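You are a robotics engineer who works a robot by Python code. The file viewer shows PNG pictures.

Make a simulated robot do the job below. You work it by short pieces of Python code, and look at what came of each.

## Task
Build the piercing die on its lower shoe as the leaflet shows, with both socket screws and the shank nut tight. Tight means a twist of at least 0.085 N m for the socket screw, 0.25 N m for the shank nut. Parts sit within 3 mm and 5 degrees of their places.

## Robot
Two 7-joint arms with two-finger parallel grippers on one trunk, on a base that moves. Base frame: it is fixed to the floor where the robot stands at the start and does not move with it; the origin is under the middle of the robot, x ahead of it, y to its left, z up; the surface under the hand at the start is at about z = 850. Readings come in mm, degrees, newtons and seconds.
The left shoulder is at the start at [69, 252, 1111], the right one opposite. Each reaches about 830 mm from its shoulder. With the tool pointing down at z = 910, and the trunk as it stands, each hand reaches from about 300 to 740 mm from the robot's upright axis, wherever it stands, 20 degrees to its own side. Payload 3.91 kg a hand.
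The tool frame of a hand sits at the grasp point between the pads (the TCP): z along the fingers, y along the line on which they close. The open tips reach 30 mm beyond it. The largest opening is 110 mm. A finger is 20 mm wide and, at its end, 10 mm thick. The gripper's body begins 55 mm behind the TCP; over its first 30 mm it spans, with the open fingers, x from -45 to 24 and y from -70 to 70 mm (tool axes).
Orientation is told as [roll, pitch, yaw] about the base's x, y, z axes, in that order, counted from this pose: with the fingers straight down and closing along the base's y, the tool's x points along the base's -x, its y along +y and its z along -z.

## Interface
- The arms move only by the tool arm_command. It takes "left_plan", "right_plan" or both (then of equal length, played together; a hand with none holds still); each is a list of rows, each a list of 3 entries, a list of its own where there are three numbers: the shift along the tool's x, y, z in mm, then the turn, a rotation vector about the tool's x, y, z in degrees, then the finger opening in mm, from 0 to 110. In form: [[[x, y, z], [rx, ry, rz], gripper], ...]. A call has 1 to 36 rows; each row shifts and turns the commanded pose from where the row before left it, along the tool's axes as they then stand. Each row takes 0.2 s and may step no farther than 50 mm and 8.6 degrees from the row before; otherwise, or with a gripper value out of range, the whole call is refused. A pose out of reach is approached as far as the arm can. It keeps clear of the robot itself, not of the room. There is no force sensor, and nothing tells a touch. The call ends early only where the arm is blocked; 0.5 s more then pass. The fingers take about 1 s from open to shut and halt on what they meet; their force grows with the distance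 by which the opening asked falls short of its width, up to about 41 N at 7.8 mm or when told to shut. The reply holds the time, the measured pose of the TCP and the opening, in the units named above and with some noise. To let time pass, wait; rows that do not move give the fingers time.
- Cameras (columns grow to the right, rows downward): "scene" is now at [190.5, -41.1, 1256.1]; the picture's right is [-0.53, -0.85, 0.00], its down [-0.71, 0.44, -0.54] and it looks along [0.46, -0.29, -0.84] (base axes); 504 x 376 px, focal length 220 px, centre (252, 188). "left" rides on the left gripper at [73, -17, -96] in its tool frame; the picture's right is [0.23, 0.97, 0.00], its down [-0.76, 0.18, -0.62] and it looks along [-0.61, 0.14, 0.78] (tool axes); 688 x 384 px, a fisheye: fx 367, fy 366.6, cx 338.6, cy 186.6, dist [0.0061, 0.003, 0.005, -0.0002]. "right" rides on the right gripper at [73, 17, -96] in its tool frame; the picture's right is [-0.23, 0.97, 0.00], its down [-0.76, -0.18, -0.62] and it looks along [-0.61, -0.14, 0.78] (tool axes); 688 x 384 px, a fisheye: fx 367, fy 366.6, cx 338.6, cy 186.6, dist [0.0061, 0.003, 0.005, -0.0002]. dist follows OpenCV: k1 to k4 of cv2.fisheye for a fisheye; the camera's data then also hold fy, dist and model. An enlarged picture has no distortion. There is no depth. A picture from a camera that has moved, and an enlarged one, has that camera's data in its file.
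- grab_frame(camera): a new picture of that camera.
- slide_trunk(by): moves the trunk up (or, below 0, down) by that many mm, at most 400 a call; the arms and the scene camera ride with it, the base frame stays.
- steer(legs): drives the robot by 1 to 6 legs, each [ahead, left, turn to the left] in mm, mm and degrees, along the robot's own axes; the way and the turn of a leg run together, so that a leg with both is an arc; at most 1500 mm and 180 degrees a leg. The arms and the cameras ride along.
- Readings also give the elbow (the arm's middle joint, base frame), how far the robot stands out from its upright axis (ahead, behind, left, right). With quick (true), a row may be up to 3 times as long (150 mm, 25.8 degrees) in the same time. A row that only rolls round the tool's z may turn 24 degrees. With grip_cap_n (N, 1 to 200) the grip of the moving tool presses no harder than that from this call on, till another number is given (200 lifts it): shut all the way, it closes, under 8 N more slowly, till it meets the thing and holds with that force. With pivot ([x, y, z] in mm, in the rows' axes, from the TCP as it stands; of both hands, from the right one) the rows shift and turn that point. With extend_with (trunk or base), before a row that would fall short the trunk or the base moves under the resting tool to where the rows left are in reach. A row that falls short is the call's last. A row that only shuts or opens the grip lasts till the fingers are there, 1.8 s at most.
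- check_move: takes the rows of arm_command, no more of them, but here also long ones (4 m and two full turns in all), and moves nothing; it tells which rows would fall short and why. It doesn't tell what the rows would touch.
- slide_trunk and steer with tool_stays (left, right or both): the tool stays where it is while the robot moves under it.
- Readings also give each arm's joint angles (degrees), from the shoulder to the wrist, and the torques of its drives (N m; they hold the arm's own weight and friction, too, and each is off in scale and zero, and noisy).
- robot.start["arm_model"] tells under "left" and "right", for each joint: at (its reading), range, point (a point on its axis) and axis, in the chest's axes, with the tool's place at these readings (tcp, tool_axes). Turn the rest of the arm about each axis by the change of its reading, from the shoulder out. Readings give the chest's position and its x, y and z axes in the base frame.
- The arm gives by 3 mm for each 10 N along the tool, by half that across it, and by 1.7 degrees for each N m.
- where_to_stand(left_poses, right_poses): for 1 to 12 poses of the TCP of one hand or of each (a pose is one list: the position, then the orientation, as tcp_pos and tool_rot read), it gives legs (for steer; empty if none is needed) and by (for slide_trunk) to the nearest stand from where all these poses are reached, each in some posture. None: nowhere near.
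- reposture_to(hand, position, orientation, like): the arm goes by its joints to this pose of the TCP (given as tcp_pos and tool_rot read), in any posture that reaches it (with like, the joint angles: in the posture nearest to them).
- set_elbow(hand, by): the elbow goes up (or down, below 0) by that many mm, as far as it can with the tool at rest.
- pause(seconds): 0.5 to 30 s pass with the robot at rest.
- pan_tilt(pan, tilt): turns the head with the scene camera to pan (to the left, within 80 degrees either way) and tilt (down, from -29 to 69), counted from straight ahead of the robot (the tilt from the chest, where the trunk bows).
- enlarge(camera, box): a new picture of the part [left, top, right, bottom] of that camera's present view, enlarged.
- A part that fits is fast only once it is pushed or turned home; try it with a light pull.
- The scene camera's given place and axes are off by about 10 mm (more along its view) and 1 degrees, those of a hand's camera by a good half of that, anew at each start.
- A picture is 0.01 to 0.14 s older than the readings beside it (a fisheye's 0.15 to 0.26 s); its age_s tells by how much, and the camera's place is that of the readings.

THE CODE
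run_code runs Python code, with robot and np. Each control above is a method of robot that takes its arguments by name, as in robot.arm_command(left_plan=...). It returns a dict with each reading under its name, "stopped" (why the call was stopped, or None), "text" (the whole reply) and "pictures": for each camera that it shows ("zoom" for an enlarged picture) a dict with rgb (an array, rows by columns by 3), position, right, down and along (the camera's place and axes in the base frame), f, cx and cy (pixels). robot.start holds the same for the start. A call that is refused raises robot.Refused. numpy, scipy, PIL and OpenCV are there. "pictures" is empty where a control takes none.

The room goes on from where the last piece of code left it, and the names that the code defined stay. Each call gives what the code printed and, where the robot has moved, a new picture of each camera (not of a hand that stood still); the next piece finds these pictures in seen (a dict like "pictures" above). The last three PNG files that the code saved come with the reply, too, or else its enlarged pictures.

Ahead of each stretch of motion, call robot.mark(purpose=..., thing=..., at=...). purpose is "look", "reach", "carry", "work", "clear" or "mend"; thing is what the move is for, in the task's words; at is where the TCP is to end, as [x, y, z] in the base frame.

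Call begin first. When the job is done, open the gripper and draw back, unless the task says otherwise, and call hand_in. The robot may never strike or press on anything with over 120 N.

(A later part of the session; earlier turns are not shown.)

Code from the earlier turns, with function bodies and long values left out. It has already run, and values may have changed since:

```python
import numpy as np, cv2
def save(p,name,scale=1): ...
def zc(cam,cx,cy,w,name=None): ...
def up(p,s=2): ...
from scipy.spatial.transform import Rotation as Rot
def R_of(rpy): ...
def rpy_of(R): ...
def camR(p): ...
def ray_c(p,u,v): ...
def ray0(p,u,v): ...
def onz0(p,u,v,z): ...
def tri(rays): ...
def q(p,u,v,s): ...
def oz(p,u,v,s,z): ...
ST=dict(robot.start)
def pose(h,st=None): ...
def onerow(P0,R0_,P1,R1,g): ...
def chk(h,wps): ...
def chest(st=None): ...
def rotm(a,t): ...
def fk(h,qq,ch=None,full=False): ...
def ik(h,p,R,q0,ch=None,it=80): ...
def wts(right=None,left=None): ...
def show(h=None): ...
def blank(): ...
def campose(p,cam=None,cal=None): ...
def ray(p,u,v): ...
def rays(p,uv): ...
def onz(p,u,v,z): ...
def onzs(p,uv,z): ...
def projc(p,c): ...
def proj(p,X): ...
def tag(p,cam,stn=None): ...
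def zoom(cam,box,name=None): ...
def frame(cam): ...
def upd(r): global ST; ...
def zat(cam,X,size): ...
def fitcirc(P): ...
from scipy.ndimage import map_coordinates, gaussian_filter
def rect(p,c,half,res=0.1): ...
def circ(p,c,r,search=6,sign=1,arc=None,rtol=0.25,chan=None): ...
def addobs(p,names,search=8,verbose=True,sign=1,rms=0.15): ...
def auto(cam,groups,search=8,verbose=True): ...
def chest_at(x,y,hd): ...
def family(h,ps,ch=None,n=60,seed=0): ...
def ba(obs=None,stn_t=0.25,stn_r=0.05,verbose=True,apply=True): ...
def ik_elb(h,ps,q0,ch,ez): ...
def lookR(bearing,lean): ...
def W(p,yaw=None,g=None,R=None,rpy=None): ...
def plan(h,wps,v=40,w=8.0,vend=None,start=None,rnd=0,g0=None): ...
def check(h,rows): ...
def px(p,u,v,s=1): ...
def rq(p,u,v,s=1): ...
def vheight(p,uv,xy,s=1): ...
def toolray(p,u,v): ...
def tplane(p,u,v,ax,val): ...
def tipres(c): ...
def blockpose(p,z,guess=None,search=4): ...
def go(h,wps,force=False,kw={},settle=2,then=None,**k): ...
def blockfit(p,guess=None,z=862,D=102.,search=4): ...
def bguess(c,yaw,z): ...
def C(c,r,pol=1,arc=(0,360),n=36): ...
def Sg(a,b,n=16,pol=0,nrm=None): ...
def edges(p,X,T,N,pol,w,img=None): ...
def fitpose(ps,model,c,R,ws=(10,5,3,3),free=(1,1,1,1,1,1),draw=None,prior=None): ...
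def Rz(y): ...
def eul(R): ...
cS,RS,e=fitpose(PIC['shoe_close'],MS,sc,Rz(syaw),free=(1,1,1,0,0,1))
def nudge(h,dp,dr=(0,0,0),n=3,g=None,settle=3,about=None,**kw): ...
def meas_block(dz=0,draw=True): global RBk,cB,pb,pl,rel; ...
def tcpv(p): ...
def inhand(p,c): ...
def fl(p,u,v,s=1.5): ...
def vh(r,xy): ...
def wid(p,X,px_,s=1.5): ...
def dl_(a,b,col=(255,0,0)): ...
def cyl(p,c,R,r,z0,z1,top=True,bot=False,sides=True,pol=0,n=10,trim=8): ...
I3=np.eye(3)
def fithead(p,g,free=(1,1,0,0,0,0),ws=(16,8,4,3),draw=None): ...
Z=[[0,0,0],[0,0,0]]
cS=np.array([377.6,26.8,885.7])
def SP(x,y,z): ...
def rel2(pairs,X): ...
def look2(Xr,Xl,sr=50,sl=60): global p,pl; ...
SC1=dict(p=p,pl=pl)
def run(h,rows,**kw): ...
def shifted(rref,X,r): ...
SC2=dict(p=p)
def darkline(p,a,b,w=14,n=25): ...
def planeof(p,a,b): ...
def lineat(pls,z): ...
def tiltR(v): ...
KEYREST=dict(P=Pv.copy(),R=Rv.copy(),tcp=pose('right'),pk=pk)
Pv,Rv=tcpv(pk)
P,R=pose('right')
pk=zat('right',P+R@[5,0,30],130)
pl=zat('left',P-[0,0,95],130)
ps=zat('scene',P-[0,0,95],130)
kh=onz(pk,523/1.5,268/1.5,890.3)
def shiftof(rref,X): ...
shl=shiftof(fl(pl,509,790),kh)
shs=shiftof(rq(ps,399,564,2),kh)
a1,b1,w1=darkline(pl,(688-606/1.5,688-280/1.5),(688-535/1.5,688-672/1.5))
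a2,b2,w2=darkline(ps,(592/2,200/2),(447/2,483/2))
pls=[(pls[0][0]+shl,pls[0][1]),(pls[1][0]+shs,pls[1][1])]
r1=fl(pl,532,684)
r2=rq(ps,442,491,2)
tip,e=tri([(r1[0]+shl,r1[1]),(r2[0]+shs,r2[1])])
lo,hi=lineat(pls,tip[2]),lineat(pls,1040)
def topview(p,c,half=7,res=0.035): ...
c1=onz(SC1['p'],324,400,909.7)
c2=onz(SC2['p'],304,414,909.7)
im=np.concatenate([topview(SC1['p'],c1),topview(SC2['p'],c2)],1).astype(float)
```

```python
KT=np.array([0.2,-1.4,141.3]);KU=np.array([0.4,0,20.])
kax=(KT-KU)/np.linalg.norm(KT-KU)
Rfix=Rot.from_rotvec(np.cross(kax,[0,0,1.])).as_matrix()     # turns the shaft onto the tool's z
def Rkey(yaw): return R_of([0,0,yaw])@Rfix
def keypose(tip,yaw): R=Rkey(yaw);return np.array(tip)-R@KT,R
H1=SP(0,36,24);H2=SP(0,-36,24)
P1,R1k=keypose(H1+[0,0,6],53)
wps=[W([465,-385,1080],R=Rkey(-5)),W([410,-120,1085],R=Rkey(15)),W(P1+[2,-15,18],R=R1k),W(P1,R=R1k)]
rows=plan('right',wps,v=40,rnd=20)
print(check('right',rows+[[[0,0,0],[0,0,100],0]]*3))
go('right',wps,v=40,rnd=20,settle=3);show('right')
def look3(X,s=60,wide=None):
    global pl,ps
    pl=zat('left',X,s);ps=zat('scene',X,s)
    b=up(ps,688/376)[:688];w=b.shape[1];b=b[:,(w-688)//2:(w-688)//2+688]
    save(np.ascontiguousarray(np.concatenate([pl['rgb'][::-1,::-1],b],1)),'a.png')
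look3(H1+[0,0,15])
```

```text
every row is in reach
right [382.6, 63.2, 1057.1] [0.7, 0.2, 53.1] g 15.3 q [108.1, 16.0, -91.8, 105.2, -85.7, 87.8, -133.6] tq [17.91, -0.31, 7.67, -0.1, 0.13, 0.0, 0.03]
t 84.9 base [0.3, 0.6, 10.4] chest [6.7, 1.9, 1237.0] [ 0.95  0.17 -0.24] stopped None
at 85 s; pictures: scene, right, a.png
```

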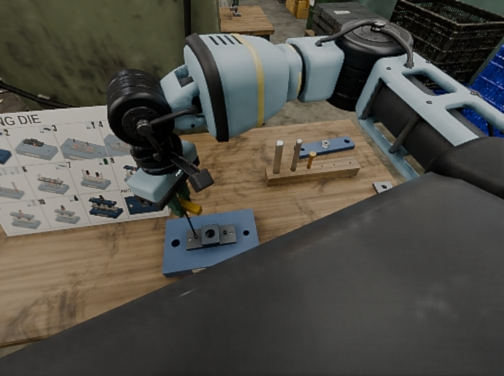

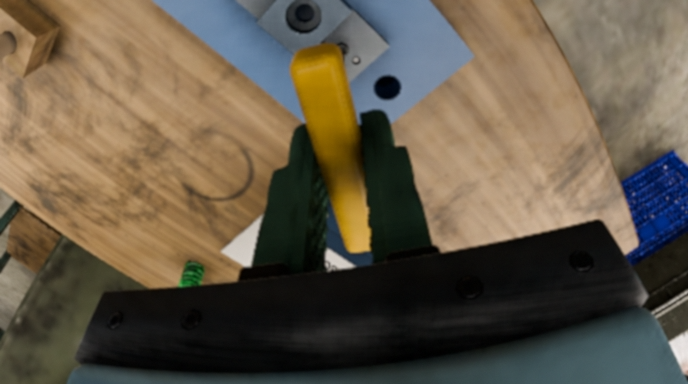

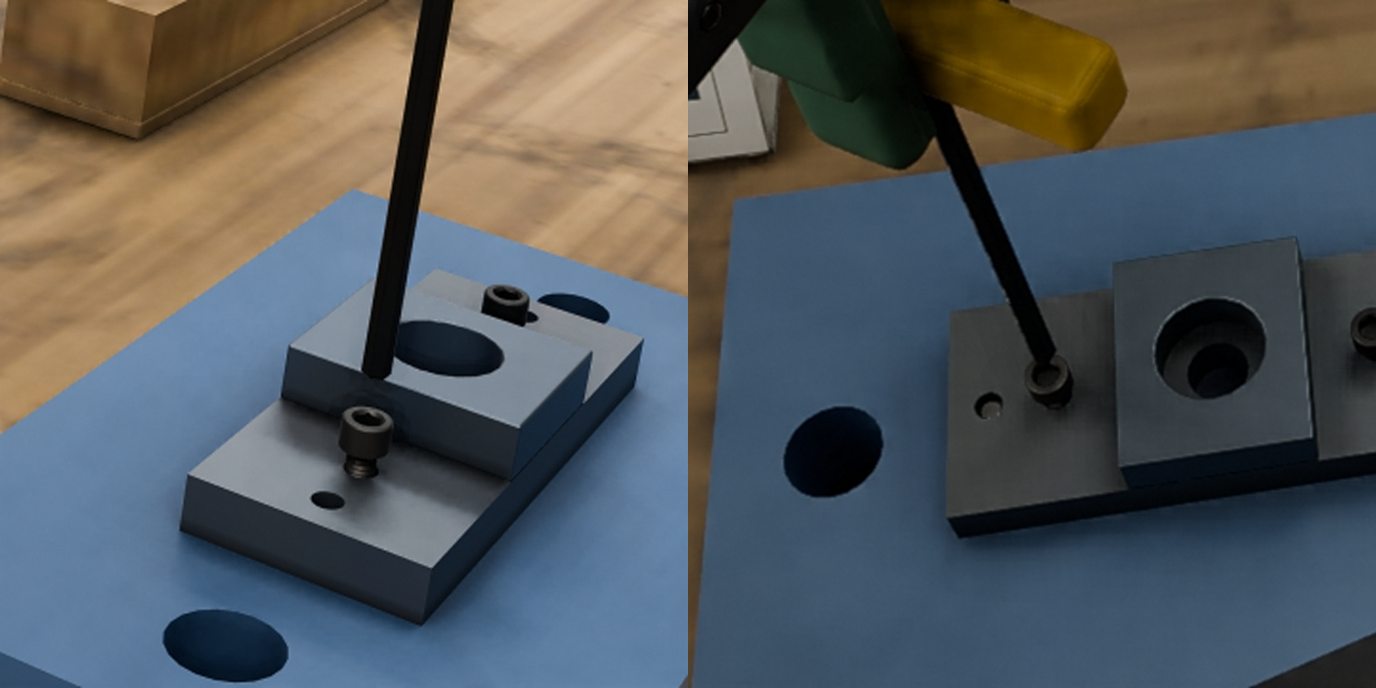

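```python
MREG=[C([0,88,0],10.95,n=48),C([0,-88,0],8.45,n=48),C([0,0,24],12.4,n=48),C([0,51,12],3.13),Sg([-25,60,12],[25,60,12]),Sg([-25,60,0],[25,60,0]),Sg([-25,60,0],[-25,-60,0],24),Sg([-25,60,12],[-25,24,12]),Sg([25,60,12],[25,24,12]),Sg([-25,21,24],[-25,-21,24]),Sg([25,21,24],[25,-21,24])]
def register(p,model=None,ws=(12,6,3)):
    """shift the picture's camera so that the shoe lies at cS"""
    c,_,e=fitpose(p,model or MREG,cS,RS,ws=ws,free=(1,1,1,0,0,0),prior=[.5,.5,.5,1,1,1])
    p['position']=np.array(p['position'],float)+(cS-c);return cS-c,e
def shaft(pics,tipg,z0=25,z1=95):
    pls=[]
    for p in pics:
        H,W_=p['rgb'].shape[:2];zz=np.arange(z0,z1,2.);uv=proj(p,np.array(tipg)+np.c_[0*zz,0*zz,zz]);ok=(uv[:,0]>25)&(uv[:,0]<W_-25)&(uv[:,1]>5)&(uv[:,1]<H-5);uv=uv[ok]
        w=wid(p,tipg,1,1);a,b,wd=darkline(p,uv[0],uv[-1],w=int(8/w));a,b,wd=darkline(p,a,b,w=int(7/w));pls.append(planeof(p,a,b))
    lo,hi=lineat(pls,tipg[2]),lineat(pls,tipg[2]+100);return lo,(hi-lo)/100
def headfit(pics,g,free=(1,1,1,0,0,0),ws=(6,4,2,2),draw=None,topring=True):
    mods=[]
    for p in pics:
        m=cyl(p,g,I3,4.95,-6,-.5,top=topring,pol=0,bot=(35,90) if p['cam']=='left' else False,n=8)
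        if topring: m.append(C([0,0,0],3.25,0,n=18))
        mods.append(m)
    c,R,e=fitpose(pics,mods,g,I3,ws=ws,free=free,draw=draw,prior=[2,2,2,1,1,1]);return c,e
def keystate(Hd,head=True):
    global pl,ps
    P,R=pose('right');tg=P+R@KT
    look3(np.r_[Hd[:2],935.])
    r=[register(pl),register(ps)]
    lo,dr=shaft([pl,ps],tg)
    print('reg',r[0][0],r[1][0],'| shaft-hole',RS.T@(lo-SP(0,np.sign((RS.T@(Hd-cS))[1])*36,12)),'tilt',np.degrees(RS.T@dr)[:2],'| by tcp',RS.T@(tg-lo))
    return lo,dr
lo,dr=keystate(H1)
hd,e=headfit([pl,ps],H1,draw='b.png');print(RS.T@(hd-SP(0,36,12)),e)
```

```text
reg [0.09 0.18 0.01] [-0.8  -0.09  0.1 ] | shaft-hole [ 0.68 -1.25 18.1 ] tilt [ 0.15 -0.12] | by tcp [0.57 1.52 0.  ]
[ 0.13  0.   11.15] 0.4342892833897798
at 85 s; pictures: a.png, b.png
```

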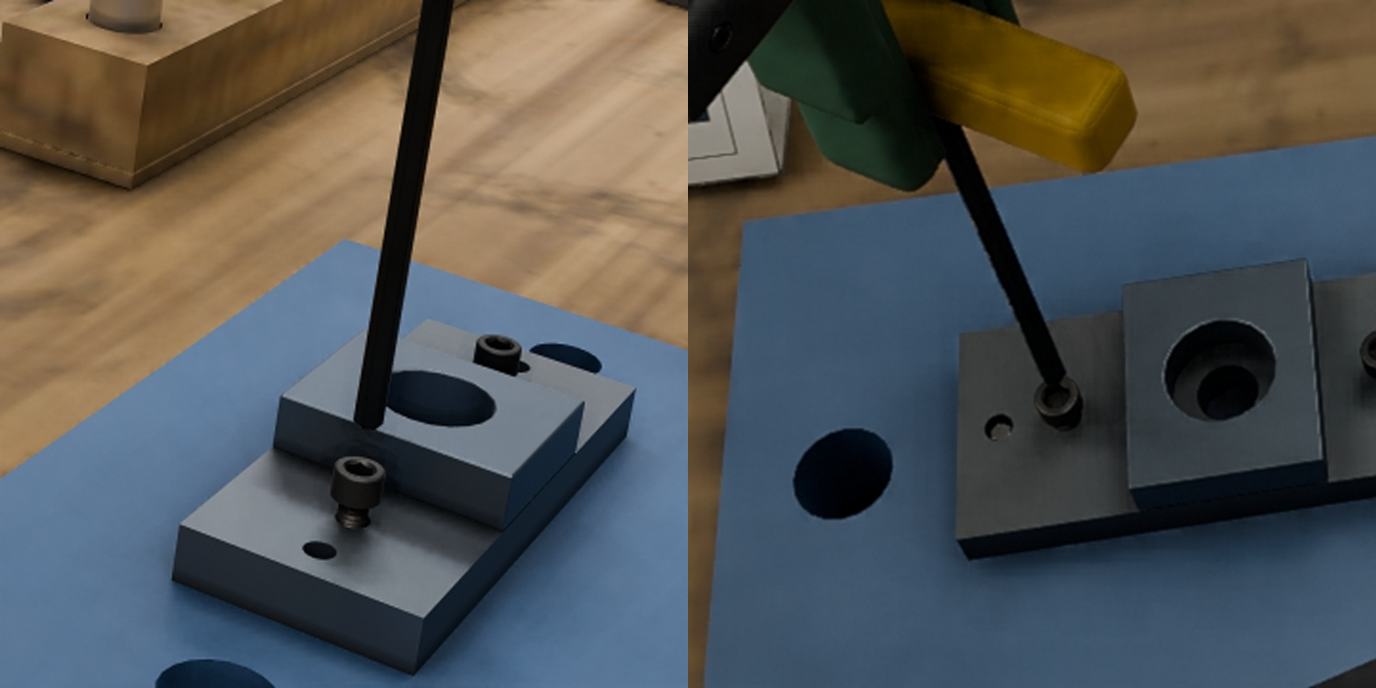

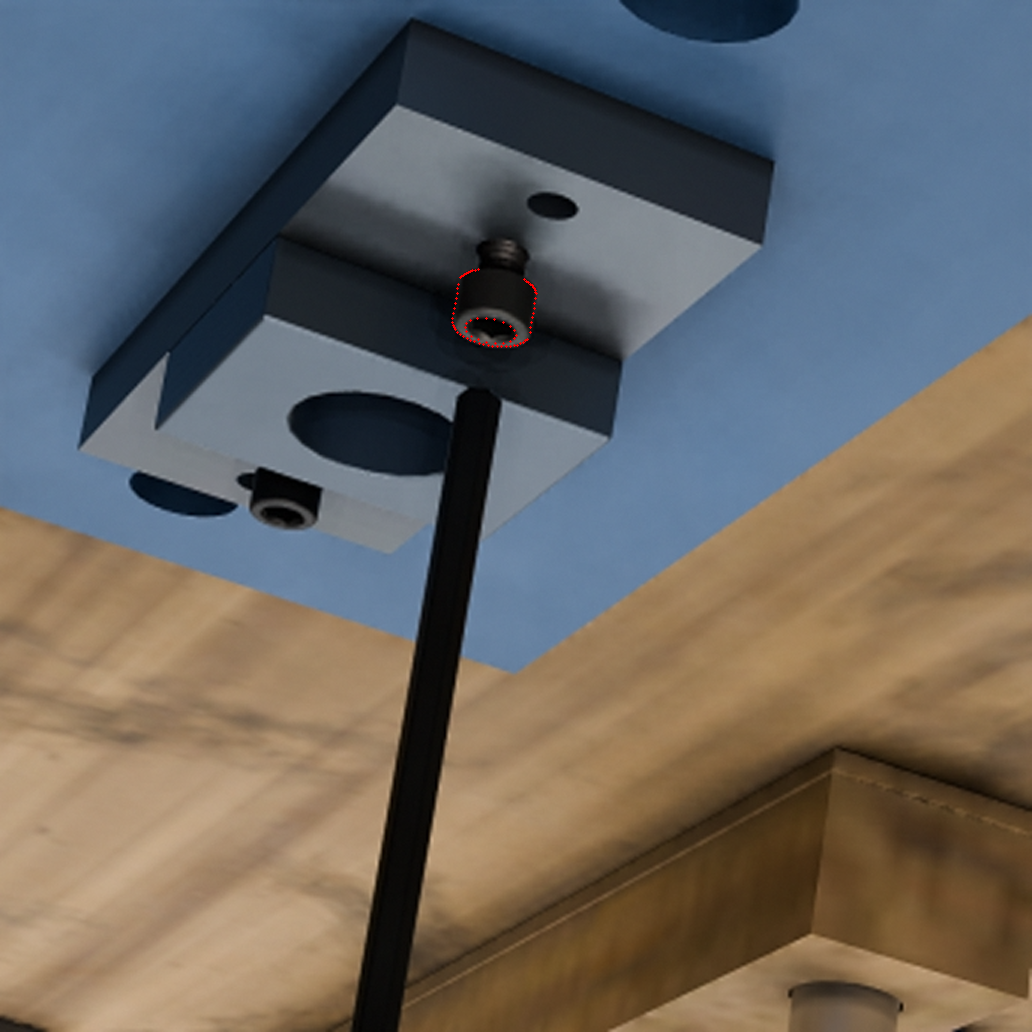

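```python
tz=vh(fl(pl,368,423,1),lo);print('tip above head',tz[2]-hd[2])
robot.mark(purpose="work", thing="socket screw", at=[381,63,1046])
nudge('right',np.r_[(hd-lo)[:2],-(tz[2]-hd[2]-1.2)],n=2);show('right')
lo,dr=keystate(H1)
```

```text
tip above head 8.582013086780648
right [380.7, 64.3, 1049.5] [0.7, 0.2, 53.1] g 15.3 q [107.4, 15.8, -92.4, 105.3, -86.5, 87.3, -133.2] tq [18.54, 0.44, 7.73, -0.11, 0.12, -0.02, -0.02]
t 86.0 base [0.3, 0.6, 10.4] chest [6.7, 1.9, 1237.0] [ 0.95  0.17 -0.24] stopped None
reg [ 0.09  0.23 -0.08] [-0.81  0.03  0.04] | shaft-hole [-0.93 -0.43 10.5 ] tilt [ 0.18 -0.14] | by tcp [0.2  1.64 0.  ]
at 86 s; pictures: scene, right, a.png
```

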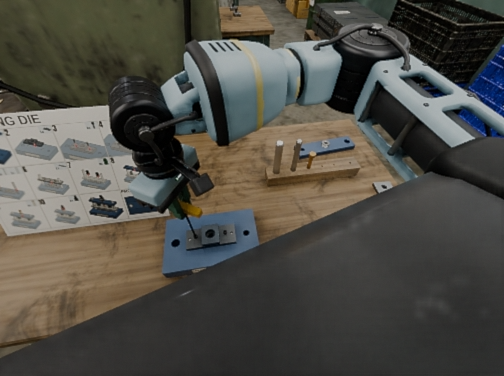

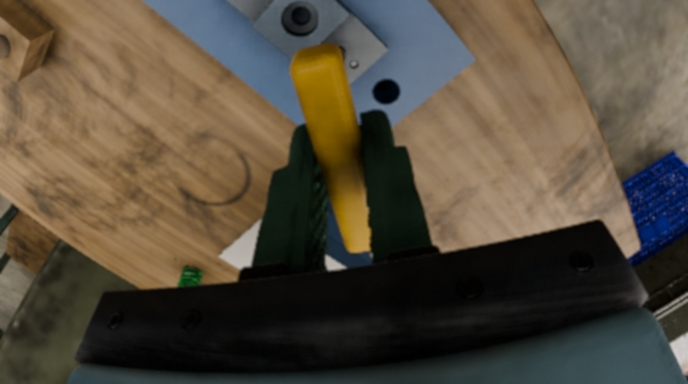

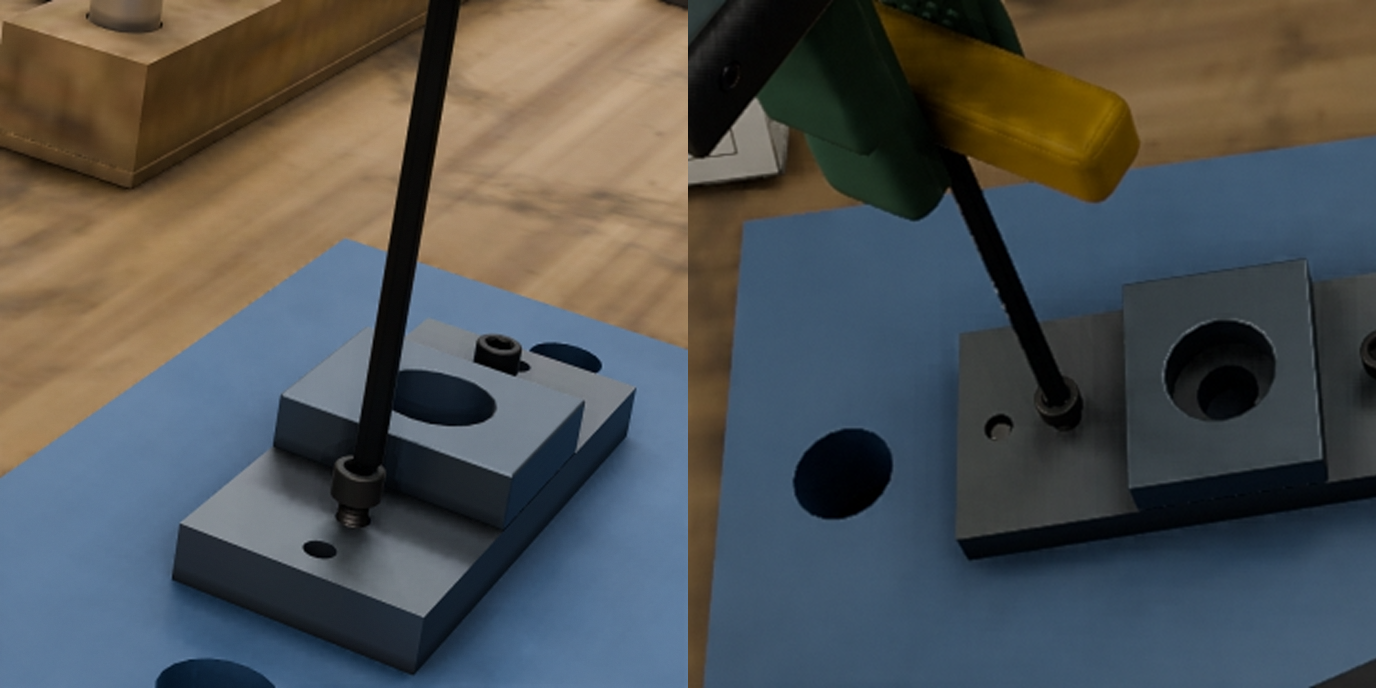

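```python
nudge('right',np.r_[0.85*(hd-lo)[:2],-0.6],n=1);show('right')
lo,dr=keystate(H1)
if np.linalg.norm((hd-lo)[:2])<0.7:
    nudge('right',np.r_[0.5*(hd-lo)[:2],-4.2],n=3);show('right');lo,dr=keystate(H1)
```

```text
right [381.3, 64.5, 1050.8] [0.7, 0.2, 53.1] g 15.3 q [107.4, 15.7, -92.3, 105.1, -86.5, 87.3, -133.4] tq [17.96, 0.45, 7.68, 0.04, 0.11, -0.04, 0.01]
t 86.9 base [0.3, 0.6, 10.4] chest [6.7, 1.8, 1237.0] [ 0.95  0.17 -0.24] stopped None
reg [ 0.14  0.57 -0.07] [-0.79 -0.06  0.07] | shaft-hole [ 0.42  0.2  11.8 ] tilt [ 0.22 -0.18] | by tcp [-0.57  1.26  0.  ]
right [381.3, 64.8, 1048.6] [0.5, 0.2, 53.0] g 15.3 q [107.3, 15.6, -92.6, 105.2, -87.0, 87.2, -133.1] tq [15.99, -0.68, 6.15, 0.34, 0.34, -0.24, 0.0]
t 88.2 base [0.3, 0.6, 10.4] chest [6.5, 1.7, 1237.0] [ 0.95  0.17 -0.24] stopped None
reg [ 0.12  0.47 -0.15] [-0.86 -0.07  0.09] | shaft-hole [0.19 0.06 9.59] tilt [-0.04 -0.12] | by tcp [0.05 1.44 0.  ]
at 88 s; pictures: scene, a.png
```

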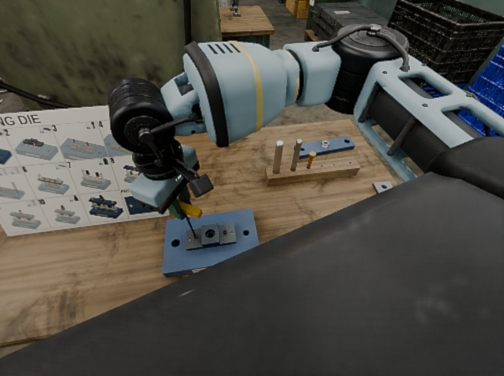

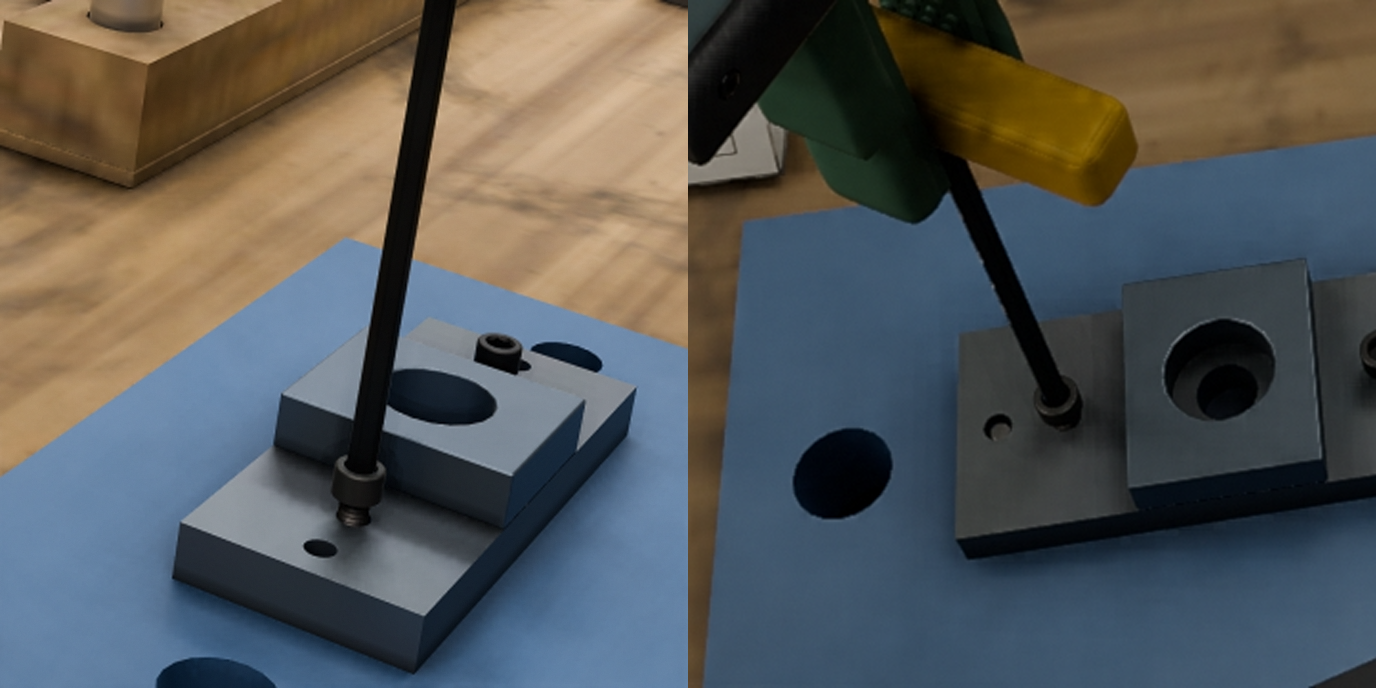

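```python
def bright(a,m=60,g=.7): return np.clip((a.astype(float)/m)**g*255,0,255).astype(np.uint8)
def profile(p,lo,dr,z0,z1):
    o=campose(p)[0];v=lo-o;v[2]=0;v/=np.linalg.norm(v);e=np.array([v[1],-v[0],0])  # e: to the right as seen
    s=np.arange(-4,4.01,.1);zz=np.arange(z0,z1,.3);X=lo+dr*zz[:,None,None]+e*s[None,:,None]
    uv=proj(p,X)-.5;V=map_coordinates(p['rgb'].astype(float).mean(2),[uv[...,1],uv[...,0]],order=1).mean(0)
    return s,V,np.degrees(np.arctan2(v[1],v[0]))
s,V,bear=profile(pl,lo,dr,30,80);print(bear);print(np.c_[s,V].T.round(1))
u=proj(pl,hd+[0,0,8]).astype(int);a=pl['rgb'][u[1]-90:u[1]+90,u[0]-60:u[0]+60][::-1,::-1]
u=proj(ps,hd+[0,0,5]).astype(int);b=ps['rgb'][u[1]-45:u[1]+45,u[0]-30:u[0]+30]
save(np.concatenate([up(bright(a,70),4),up(bright(b,50),8)],1),'a.png')
```

```text
-74.65209832643559
[[ -4.   -3.9  -3.8  -3.7  -3.6  -3.5  -3.4  -3.3  -3.2  -3.1  -3.   -2.9  -2.8  -2.7  -2.6  -2.5  -2.4  -2.3  -2.2  -2.1  -2.   -1.9  -1.8  -1.7  -1.6  -1.5
   -1.4  -1.3  -1.2  -1.1  -1.   -0.9  -0.8  -0.7  -0.6  -0.5  -0.4  -0.3  -0.2  -0.1   0.    0.1   0.2   0.3   0.4   0.5   0.6   0.7   0.8   0.9   1.    1.1
    1.2   1.3   1.4   1.5   1.6   1.7   1.8   1.9   2.    2.1   2.2   2.3   2.4   2.5   2.6   2.7   2.8   2.9   3.    3.1   3.2   3.3   3.4   3.5   3.6   3.7
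    3.8   3.9   4. ]
 [146.  146.  145.9 145.9 146.  146.6 148.2 150.5 151.3 146.8 133.9 111.8  83.5  54.8  31.1  15.5   8.3   7.5   9.4  11.1  11.7  11.8  11.8  11.8  11.6  11.3
   10.8  10.1   9.5   9.3   9.3   9.6  10.2  10.9  11.4  11.7  11.7  11.7  11.6  11.5  11.5  11.4  11.4  11.5  11.5  11.4  11.4  11.4  11.4  11.4  11.3  11.3
   11.2  10.7   9.9   8.7   7.6   6.9   7.3   8.9  11.2  13.1  13.5  12.3  11.7  15.8  28.3  49.6  77.1 105.7 129.4 144.2 150.2 150.3 148.2 146.4 145.4 145.2
  145.1 145.1 145. ]]
at 88 s; pictures: a.png
```

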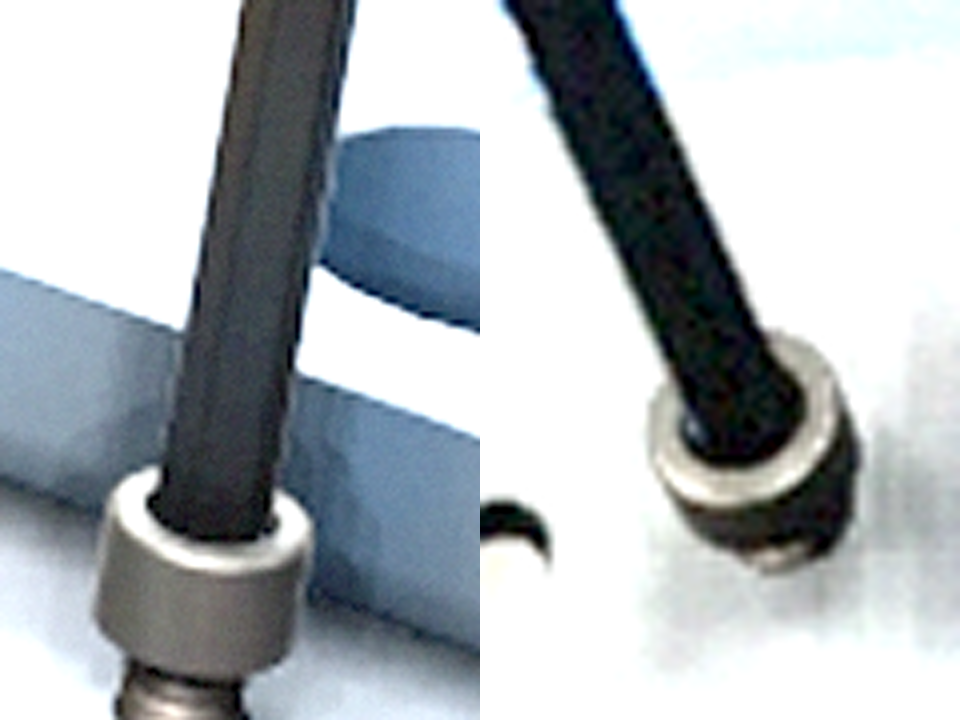

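```python
def roll_rows(ang,dz=0,g=0.,step=22):
    n=int(np.ceil(abs(ang)/step));return [[[0,0,dz/n],[0,0,ang/n],g]]*n
PV=[float(x) for x in KT]
run('right',[[[0,0,-3.0],[0,0,0],0.]]+roll_rows(-29,step=15)+[Z+[0.]]*3,pivot=PV);show('right')
lo,dr=keystate(H1);hd,e=headfit([pl,ps],hd,topring=False);print(RS.T@(hd-SP(0,36,12)),e)
```

```text
right [380.8, 63.3, 1049.0] [1.0, -0.3, 82.3] g 15.3 q [106.4, 15.9, -91.5, 105.2, -87.2, 88.0, -162.6] tq [17.59, 0.24, 7.74, 0.18, 0.09, -0.04, 0.05]
t 89.6 base [0.3, 0.6, 10.4] chest [6.8, 1.6, 1237.0] [ 0.95  0.17 -0.24] stopped None
reg [-0.23  1.14  0.07] [-0.81 -0.08  0.07] | shaft-hole [ 0.26  0.2  10.  ] tilt [ 0.4  -0.61] | by tcp [-1.2   1.03  0.  ]
[ 0.07  0.13 11.16] 0.2650725258719898
at 90 s; pictures: scene, right, a.png
```

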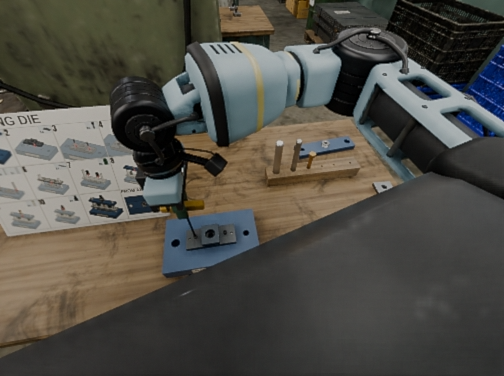

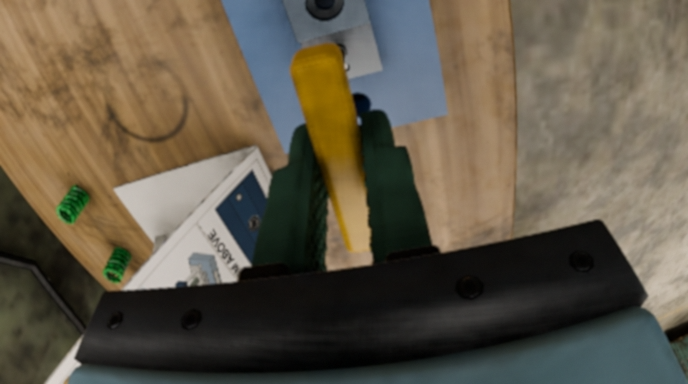

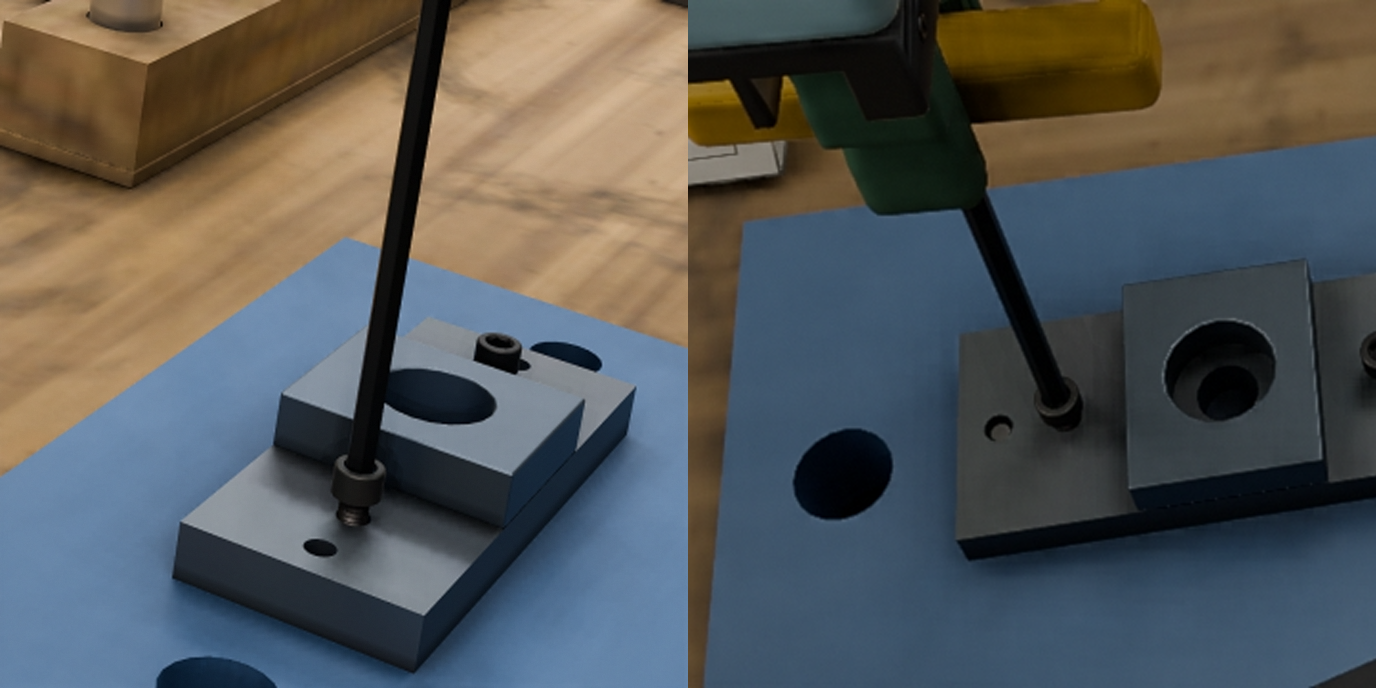

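```python
nudge('right',[-0.1,0,-4.6],n=3);show('right');lo,dr=keystate(H1)
hd,e=headfit([pl,ps],hd,topring=False);print(RS.T@(hd-SP(0,36,12)),e)
```

```text
right [381.0, 64.7, 1046.6] [1.1, 0.0, 82.1] g 15.3 q [106.2, 15.5, -91.9, 104.8, -87.4, 88.0, -162.6] tq [17.27, -0.72, 7.17, 0.06, -0.03, -0.5, 0.0]
t 90.8 base [0.3, 0.6, 10.4] chest [6.5, 1.7, 1237.0] [ 0.95  0.17 -0.24] stopped None
reg [ 0.06  0.4  -0.02] [-0.82 -0.05  0.04] | shaft-hole [0.11 0.13 7.6 ] tilt [ 0.46 -0.18] | by tcp [-1.26  1.79  0.  ]
[ 0.07  0.13 11.12] 0.24813160542768847
at 91 s; pictures: scene, right, a.png
```

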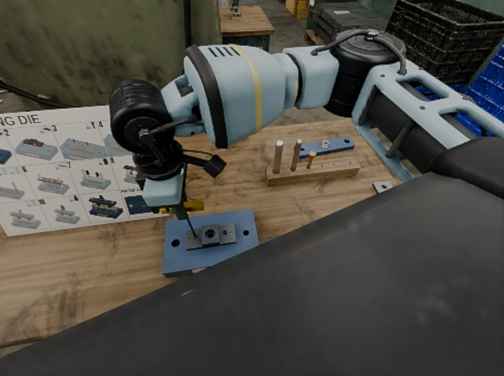

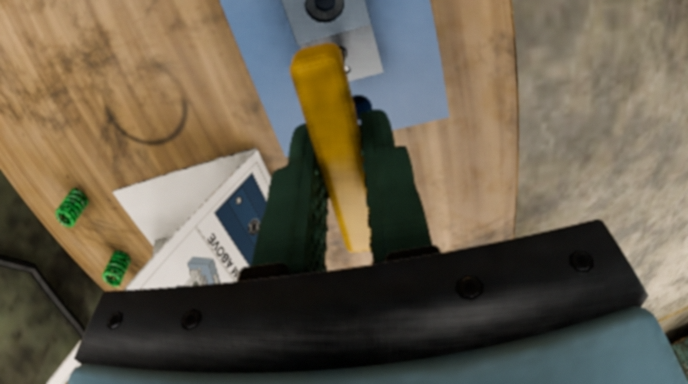

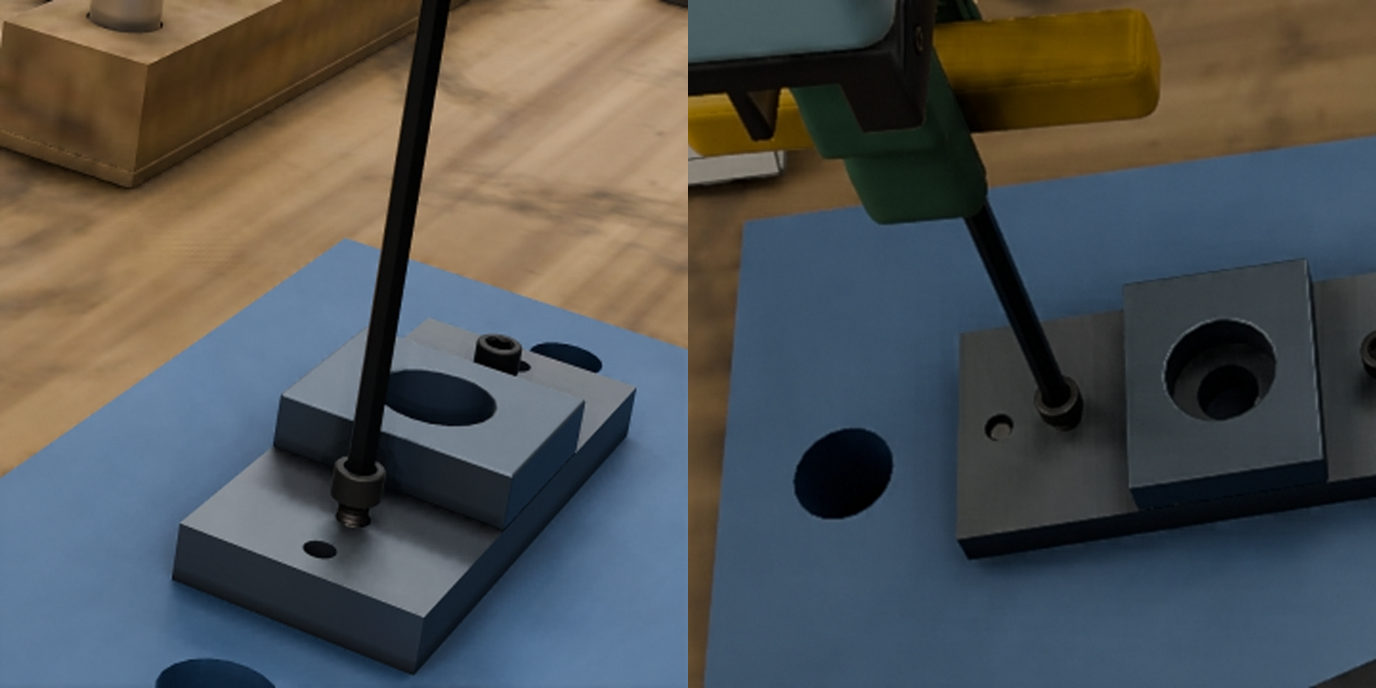

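```python
MREGR=MREG+[Sg([-70,115.3,0],[70,115.3,0],20),Sg([-70,115,0],[-70,-115,0],30),Sg([70,115,0],[70,-115,0],30),Sg([-70,-115.3,0],[70,-115.3,0],20)]
def visible(p,model,occl):
    """drop the model points that the hand, or what it holds, hides (boxes in the tool frame)"""
    Pv,Rv=tcpv(p);o=Rv.T@(campose(p)[0]-Pv);out=[];H,W_=p['rgb'].shape[:2]
    for m in model:
        Xw=cS+m['X']@RS.T;X=(Xw-Pv)@Rv;uv=proj(p,Xw);ok=(uv[:,0]>8)&(uv[:,0]<W_-8)&(uv[:,1]>8)&(uv[:,1]<H-8);d=X-o
        for lo_,hi_ in occl:
            t1=(np.array(lo_)-o)/d;t2=(np.array(hi_)-o)/d;tn=np.minimum(t1,t2).max(1);tf=np.maximum(t1,t2).min(1);ok&=~((tn<tf)&(tn<1)&(tf>0))
        if ok.sum()>2: out.append(dict(X=m['X'][ok],T=m['T'][ok],N=None if m['N'] is None else m['N'][ok],pol=m['pol']))
    return out
def handocc(g): return [([-46,-72,-120],[25,72,-54]),([-12,g/2-2,-56],[12,g/2+20,32]),([-12,-g/2-20,-56],[12,-g/2+2,32])]
def tcp_shoe(occl=[],model=None,X=None,size=260,draw=None):
    p=zat('right',SP(0,0,0) if X is None else X,size)
    mod=visible(p,model or MREGR,handocc(ST['right_grip_width'])+occl)
    c,R,e=fitpose(p,mod,cS,RS,ws=(10,5,3,2),free=(1,1,1,0,0,1),draw=draw)
    Pv,Rv=tcpv(p);return cS+RS@(R.T@(Pv-c)),RS@R.T@Rv,e,p
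KOCC=[([-46,-10,0],[46,10,24]),([-5,-6,0],[5,4,142])]
Pv,Rv,e,_=tcp_shoe(KOCC,X=H1);print(Pv,rpy_of(Rv),e,'tip in hand',Rv.T@(lo-Pv),'tcp above head',Pv[2]-hd[2])
run('right',roll_rows(150,0.8)+[Z+[0.]]*3,pivot=PV);show('right');lo,dr=keystate(H1)
hd,e=headfit([pl,ps],hd,topring=False);print('head',RS.T@(hd-SP(0,36,12)),e)
Pv,Rv,e,_=tcp_shoe(KOCC,X=H1);print(Pv,rpy_of(Rv),e,'tip in hand',Rv.T@(lo-Pv),'tcp above head',Pv[2]-hd[2])
```

```text
[ 381.74   63.47 1045.5 ] [ 0.94  0.03 82.2 ] 0.607332750792625 tip in hand [  0.73  -1.44 140.2 ] tcp above head 136.68292959866733
right [381.5, 63.7, 1044.8] [-0.3, 0.1, -68.0] g 15.3 q [109.4, 15.3, -95.7, 104.9, -85.6, 84.6, -12.5] tq [15.58, -0.53, 6.39, 0.09, 0.15, -0.81, 0.03]
t 92.9 base [0.3, 0.6, 10.4] chest [6.0, -0.3, 1238.1] [ 0.95  0.17 -0.24] stopped None
reg [-0.05  0.7  -0.18] [-0.79  0.05  0.09] | shaft-hole [0.19 0.16 5.81] tilt [0.71 0.77] | by tcp [-1.54  0.37  0.  ]
head [ 0.14  0.16 10.74] 0.30248232563812694
[ 382.75   63.38 1045.97] [ -0.24  -0.17 -67.88] 0.35500793087405347 tip in hand [  0.63  -1.38 142.46] tcp above head 137.53205359207607
at 93 s; pictures: scene, right, a.png
```

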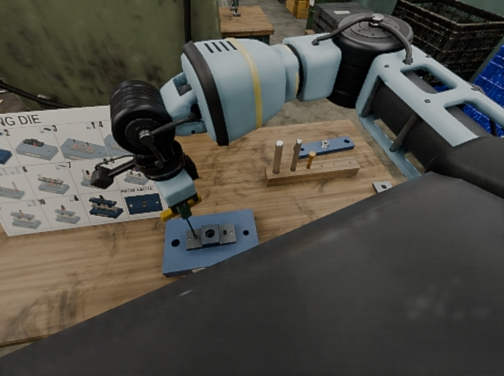

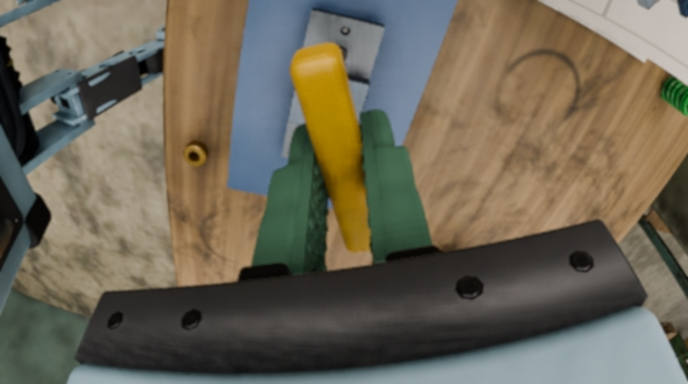

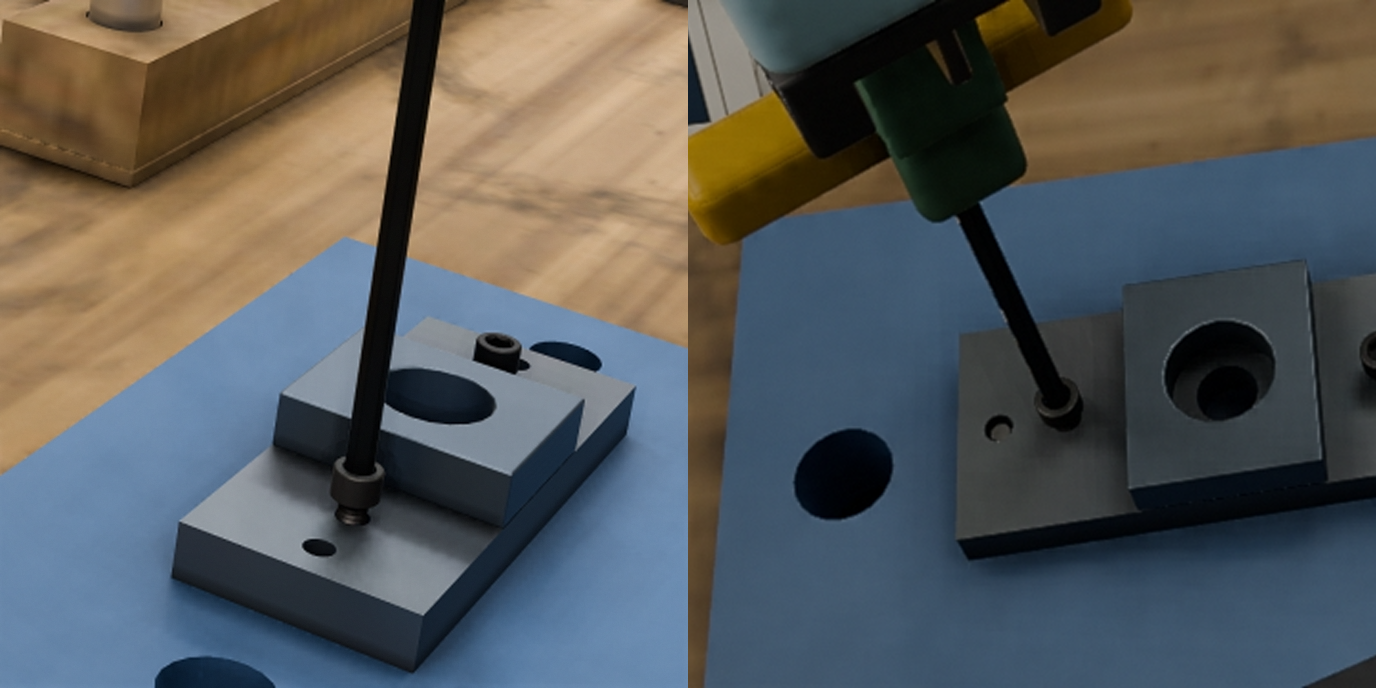

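```python
KT=np.array([0.68,-1.41,141.0]);PV=[float(x) for x in KT]
def tq(): return np.array(ST['right_joint torques'])
def status(H,tagx=''):
    global lo,dr,hd
    lo,dr=keystate_q(H);hd,e=headfit([pl,ps],hd,topring=False,free=(0,0,1,0,0,0))
    off=RS.T@(lo-hd);print('%s head %.2f (e %.2f) off %s tilt %s z-head %.1f j7 %.0f tq %s g %.1f'%(tagx,hd[2]-cS[2]-12,e,off[:2],np.degrees(RS.T@dr)[:2],ST['right_tcp_pos'][2]-hd[2],ST['right_joint angles'][6],tq(),ST['right_grip_width']))
    return (lo-hd)[:2]
def keystate_q(Hd):
    P,R=pose('right');tg=P+R@KT;look3(np.r_[Hd[:2],935.]);register(pl);register(ps)
    return shaft([pl,ps],tg,z0=20,z1=70)
run('right',roll_rows(165,0.3)+[Z+[0.]]*2,pivot=PV);status(H1,'end')
run('right',[[[0,0,-3.2],[0,0,0],0.]]*2+roll_rows(-308,step=23.8)+[Z+[0.]]*3,pivot=PV);o=status(H1,'back')
```

```text
end head 10.30 (e 0.28) off [ 0.07 -0.14] tilt [ 0.5  -0.38] z-head 136.9 j7 153 tq [16.56 -1.    6.7  -0.29  0.51 -0.57  0.06] g 15.3
back head 10.31 (e 0.29) off [-1.76  1.67] tilt [ 0.73 -0.53] z-head 140.9 j7 -156 tq [17.84 -0.52  7.59  0.02  0.1   0.    0.06] g 15.3
at 99 s; pictures: scene, right, a.png
```

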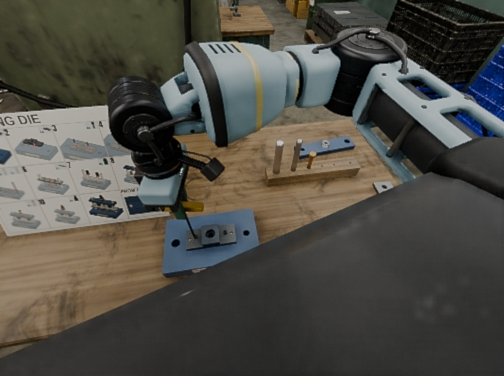

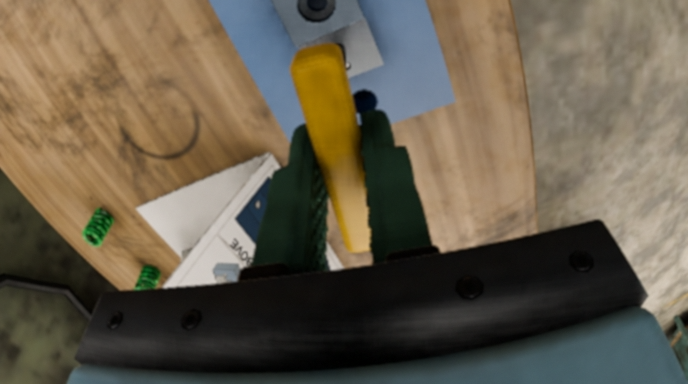

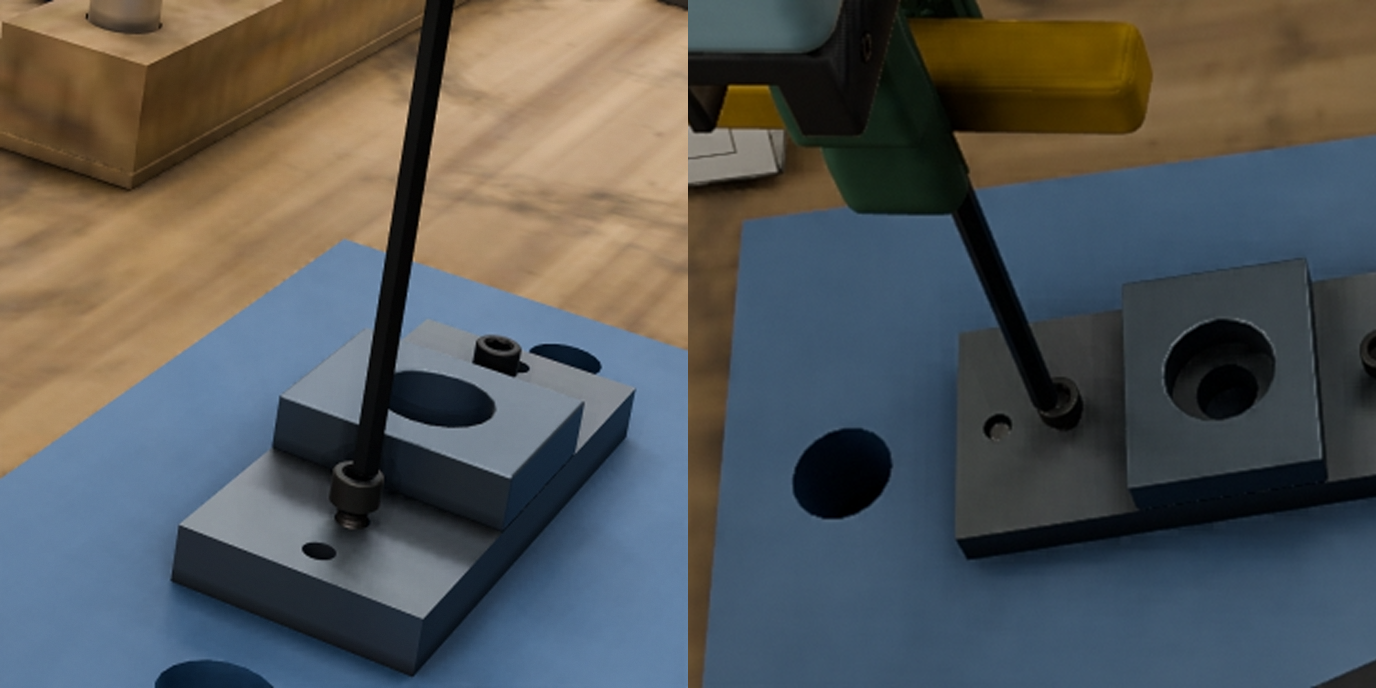

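```python
def centre(H,o,tol=0.55,nmax=3):
    for i in range(nmax):
        if np.linalg.norm(o)<tol: return True
        nudge('right',np.r_[-o*(1.0 if i==0 else .7),0.],n=1,settle=3);o=status(H,'  centre')
    return np.linalg.norm(o)<tol+.15
def stroke(H,ang=308,down=5.6,step=22):
    run('right',[[[0,0,down/2],[0,0,0],0.]]*2+[Z+[0.]]+roll_rows(ang,ang/360.,step=step)+[Z+[0.]]*2,pivot=PV);return status(H,'stroke')
def back(H,ang=308,lift=6.2):
    run('right',[[[0,0,-lift/2],[0,0,0],0.]]*2+roll_rows(-ang,step=23.8)+[Z+[0.]]*3,pivot=PV);return status(H,'back')
if centre(H1,o): stroke(H1)
```

```text
centre head 10.31 (e 0.27) off [0.16 0.19] tilt [ 0.79 -0.58] z-head 142.3 j7 -156 tq [18.11 -0.52  7.74  0.07  0.1  -0.03  0.02] g 15.3
stroke head 9.47 (e 0.43) off [ 0.09 -0.16] tilt [ 0.96 -1.06] z-head 137.4 j7 152 tq [16.27  0.27  6.34 -0.69  0.14  0.36 -0.04] g 15.3
at 104 s; pictures: scene, right, a.png
```

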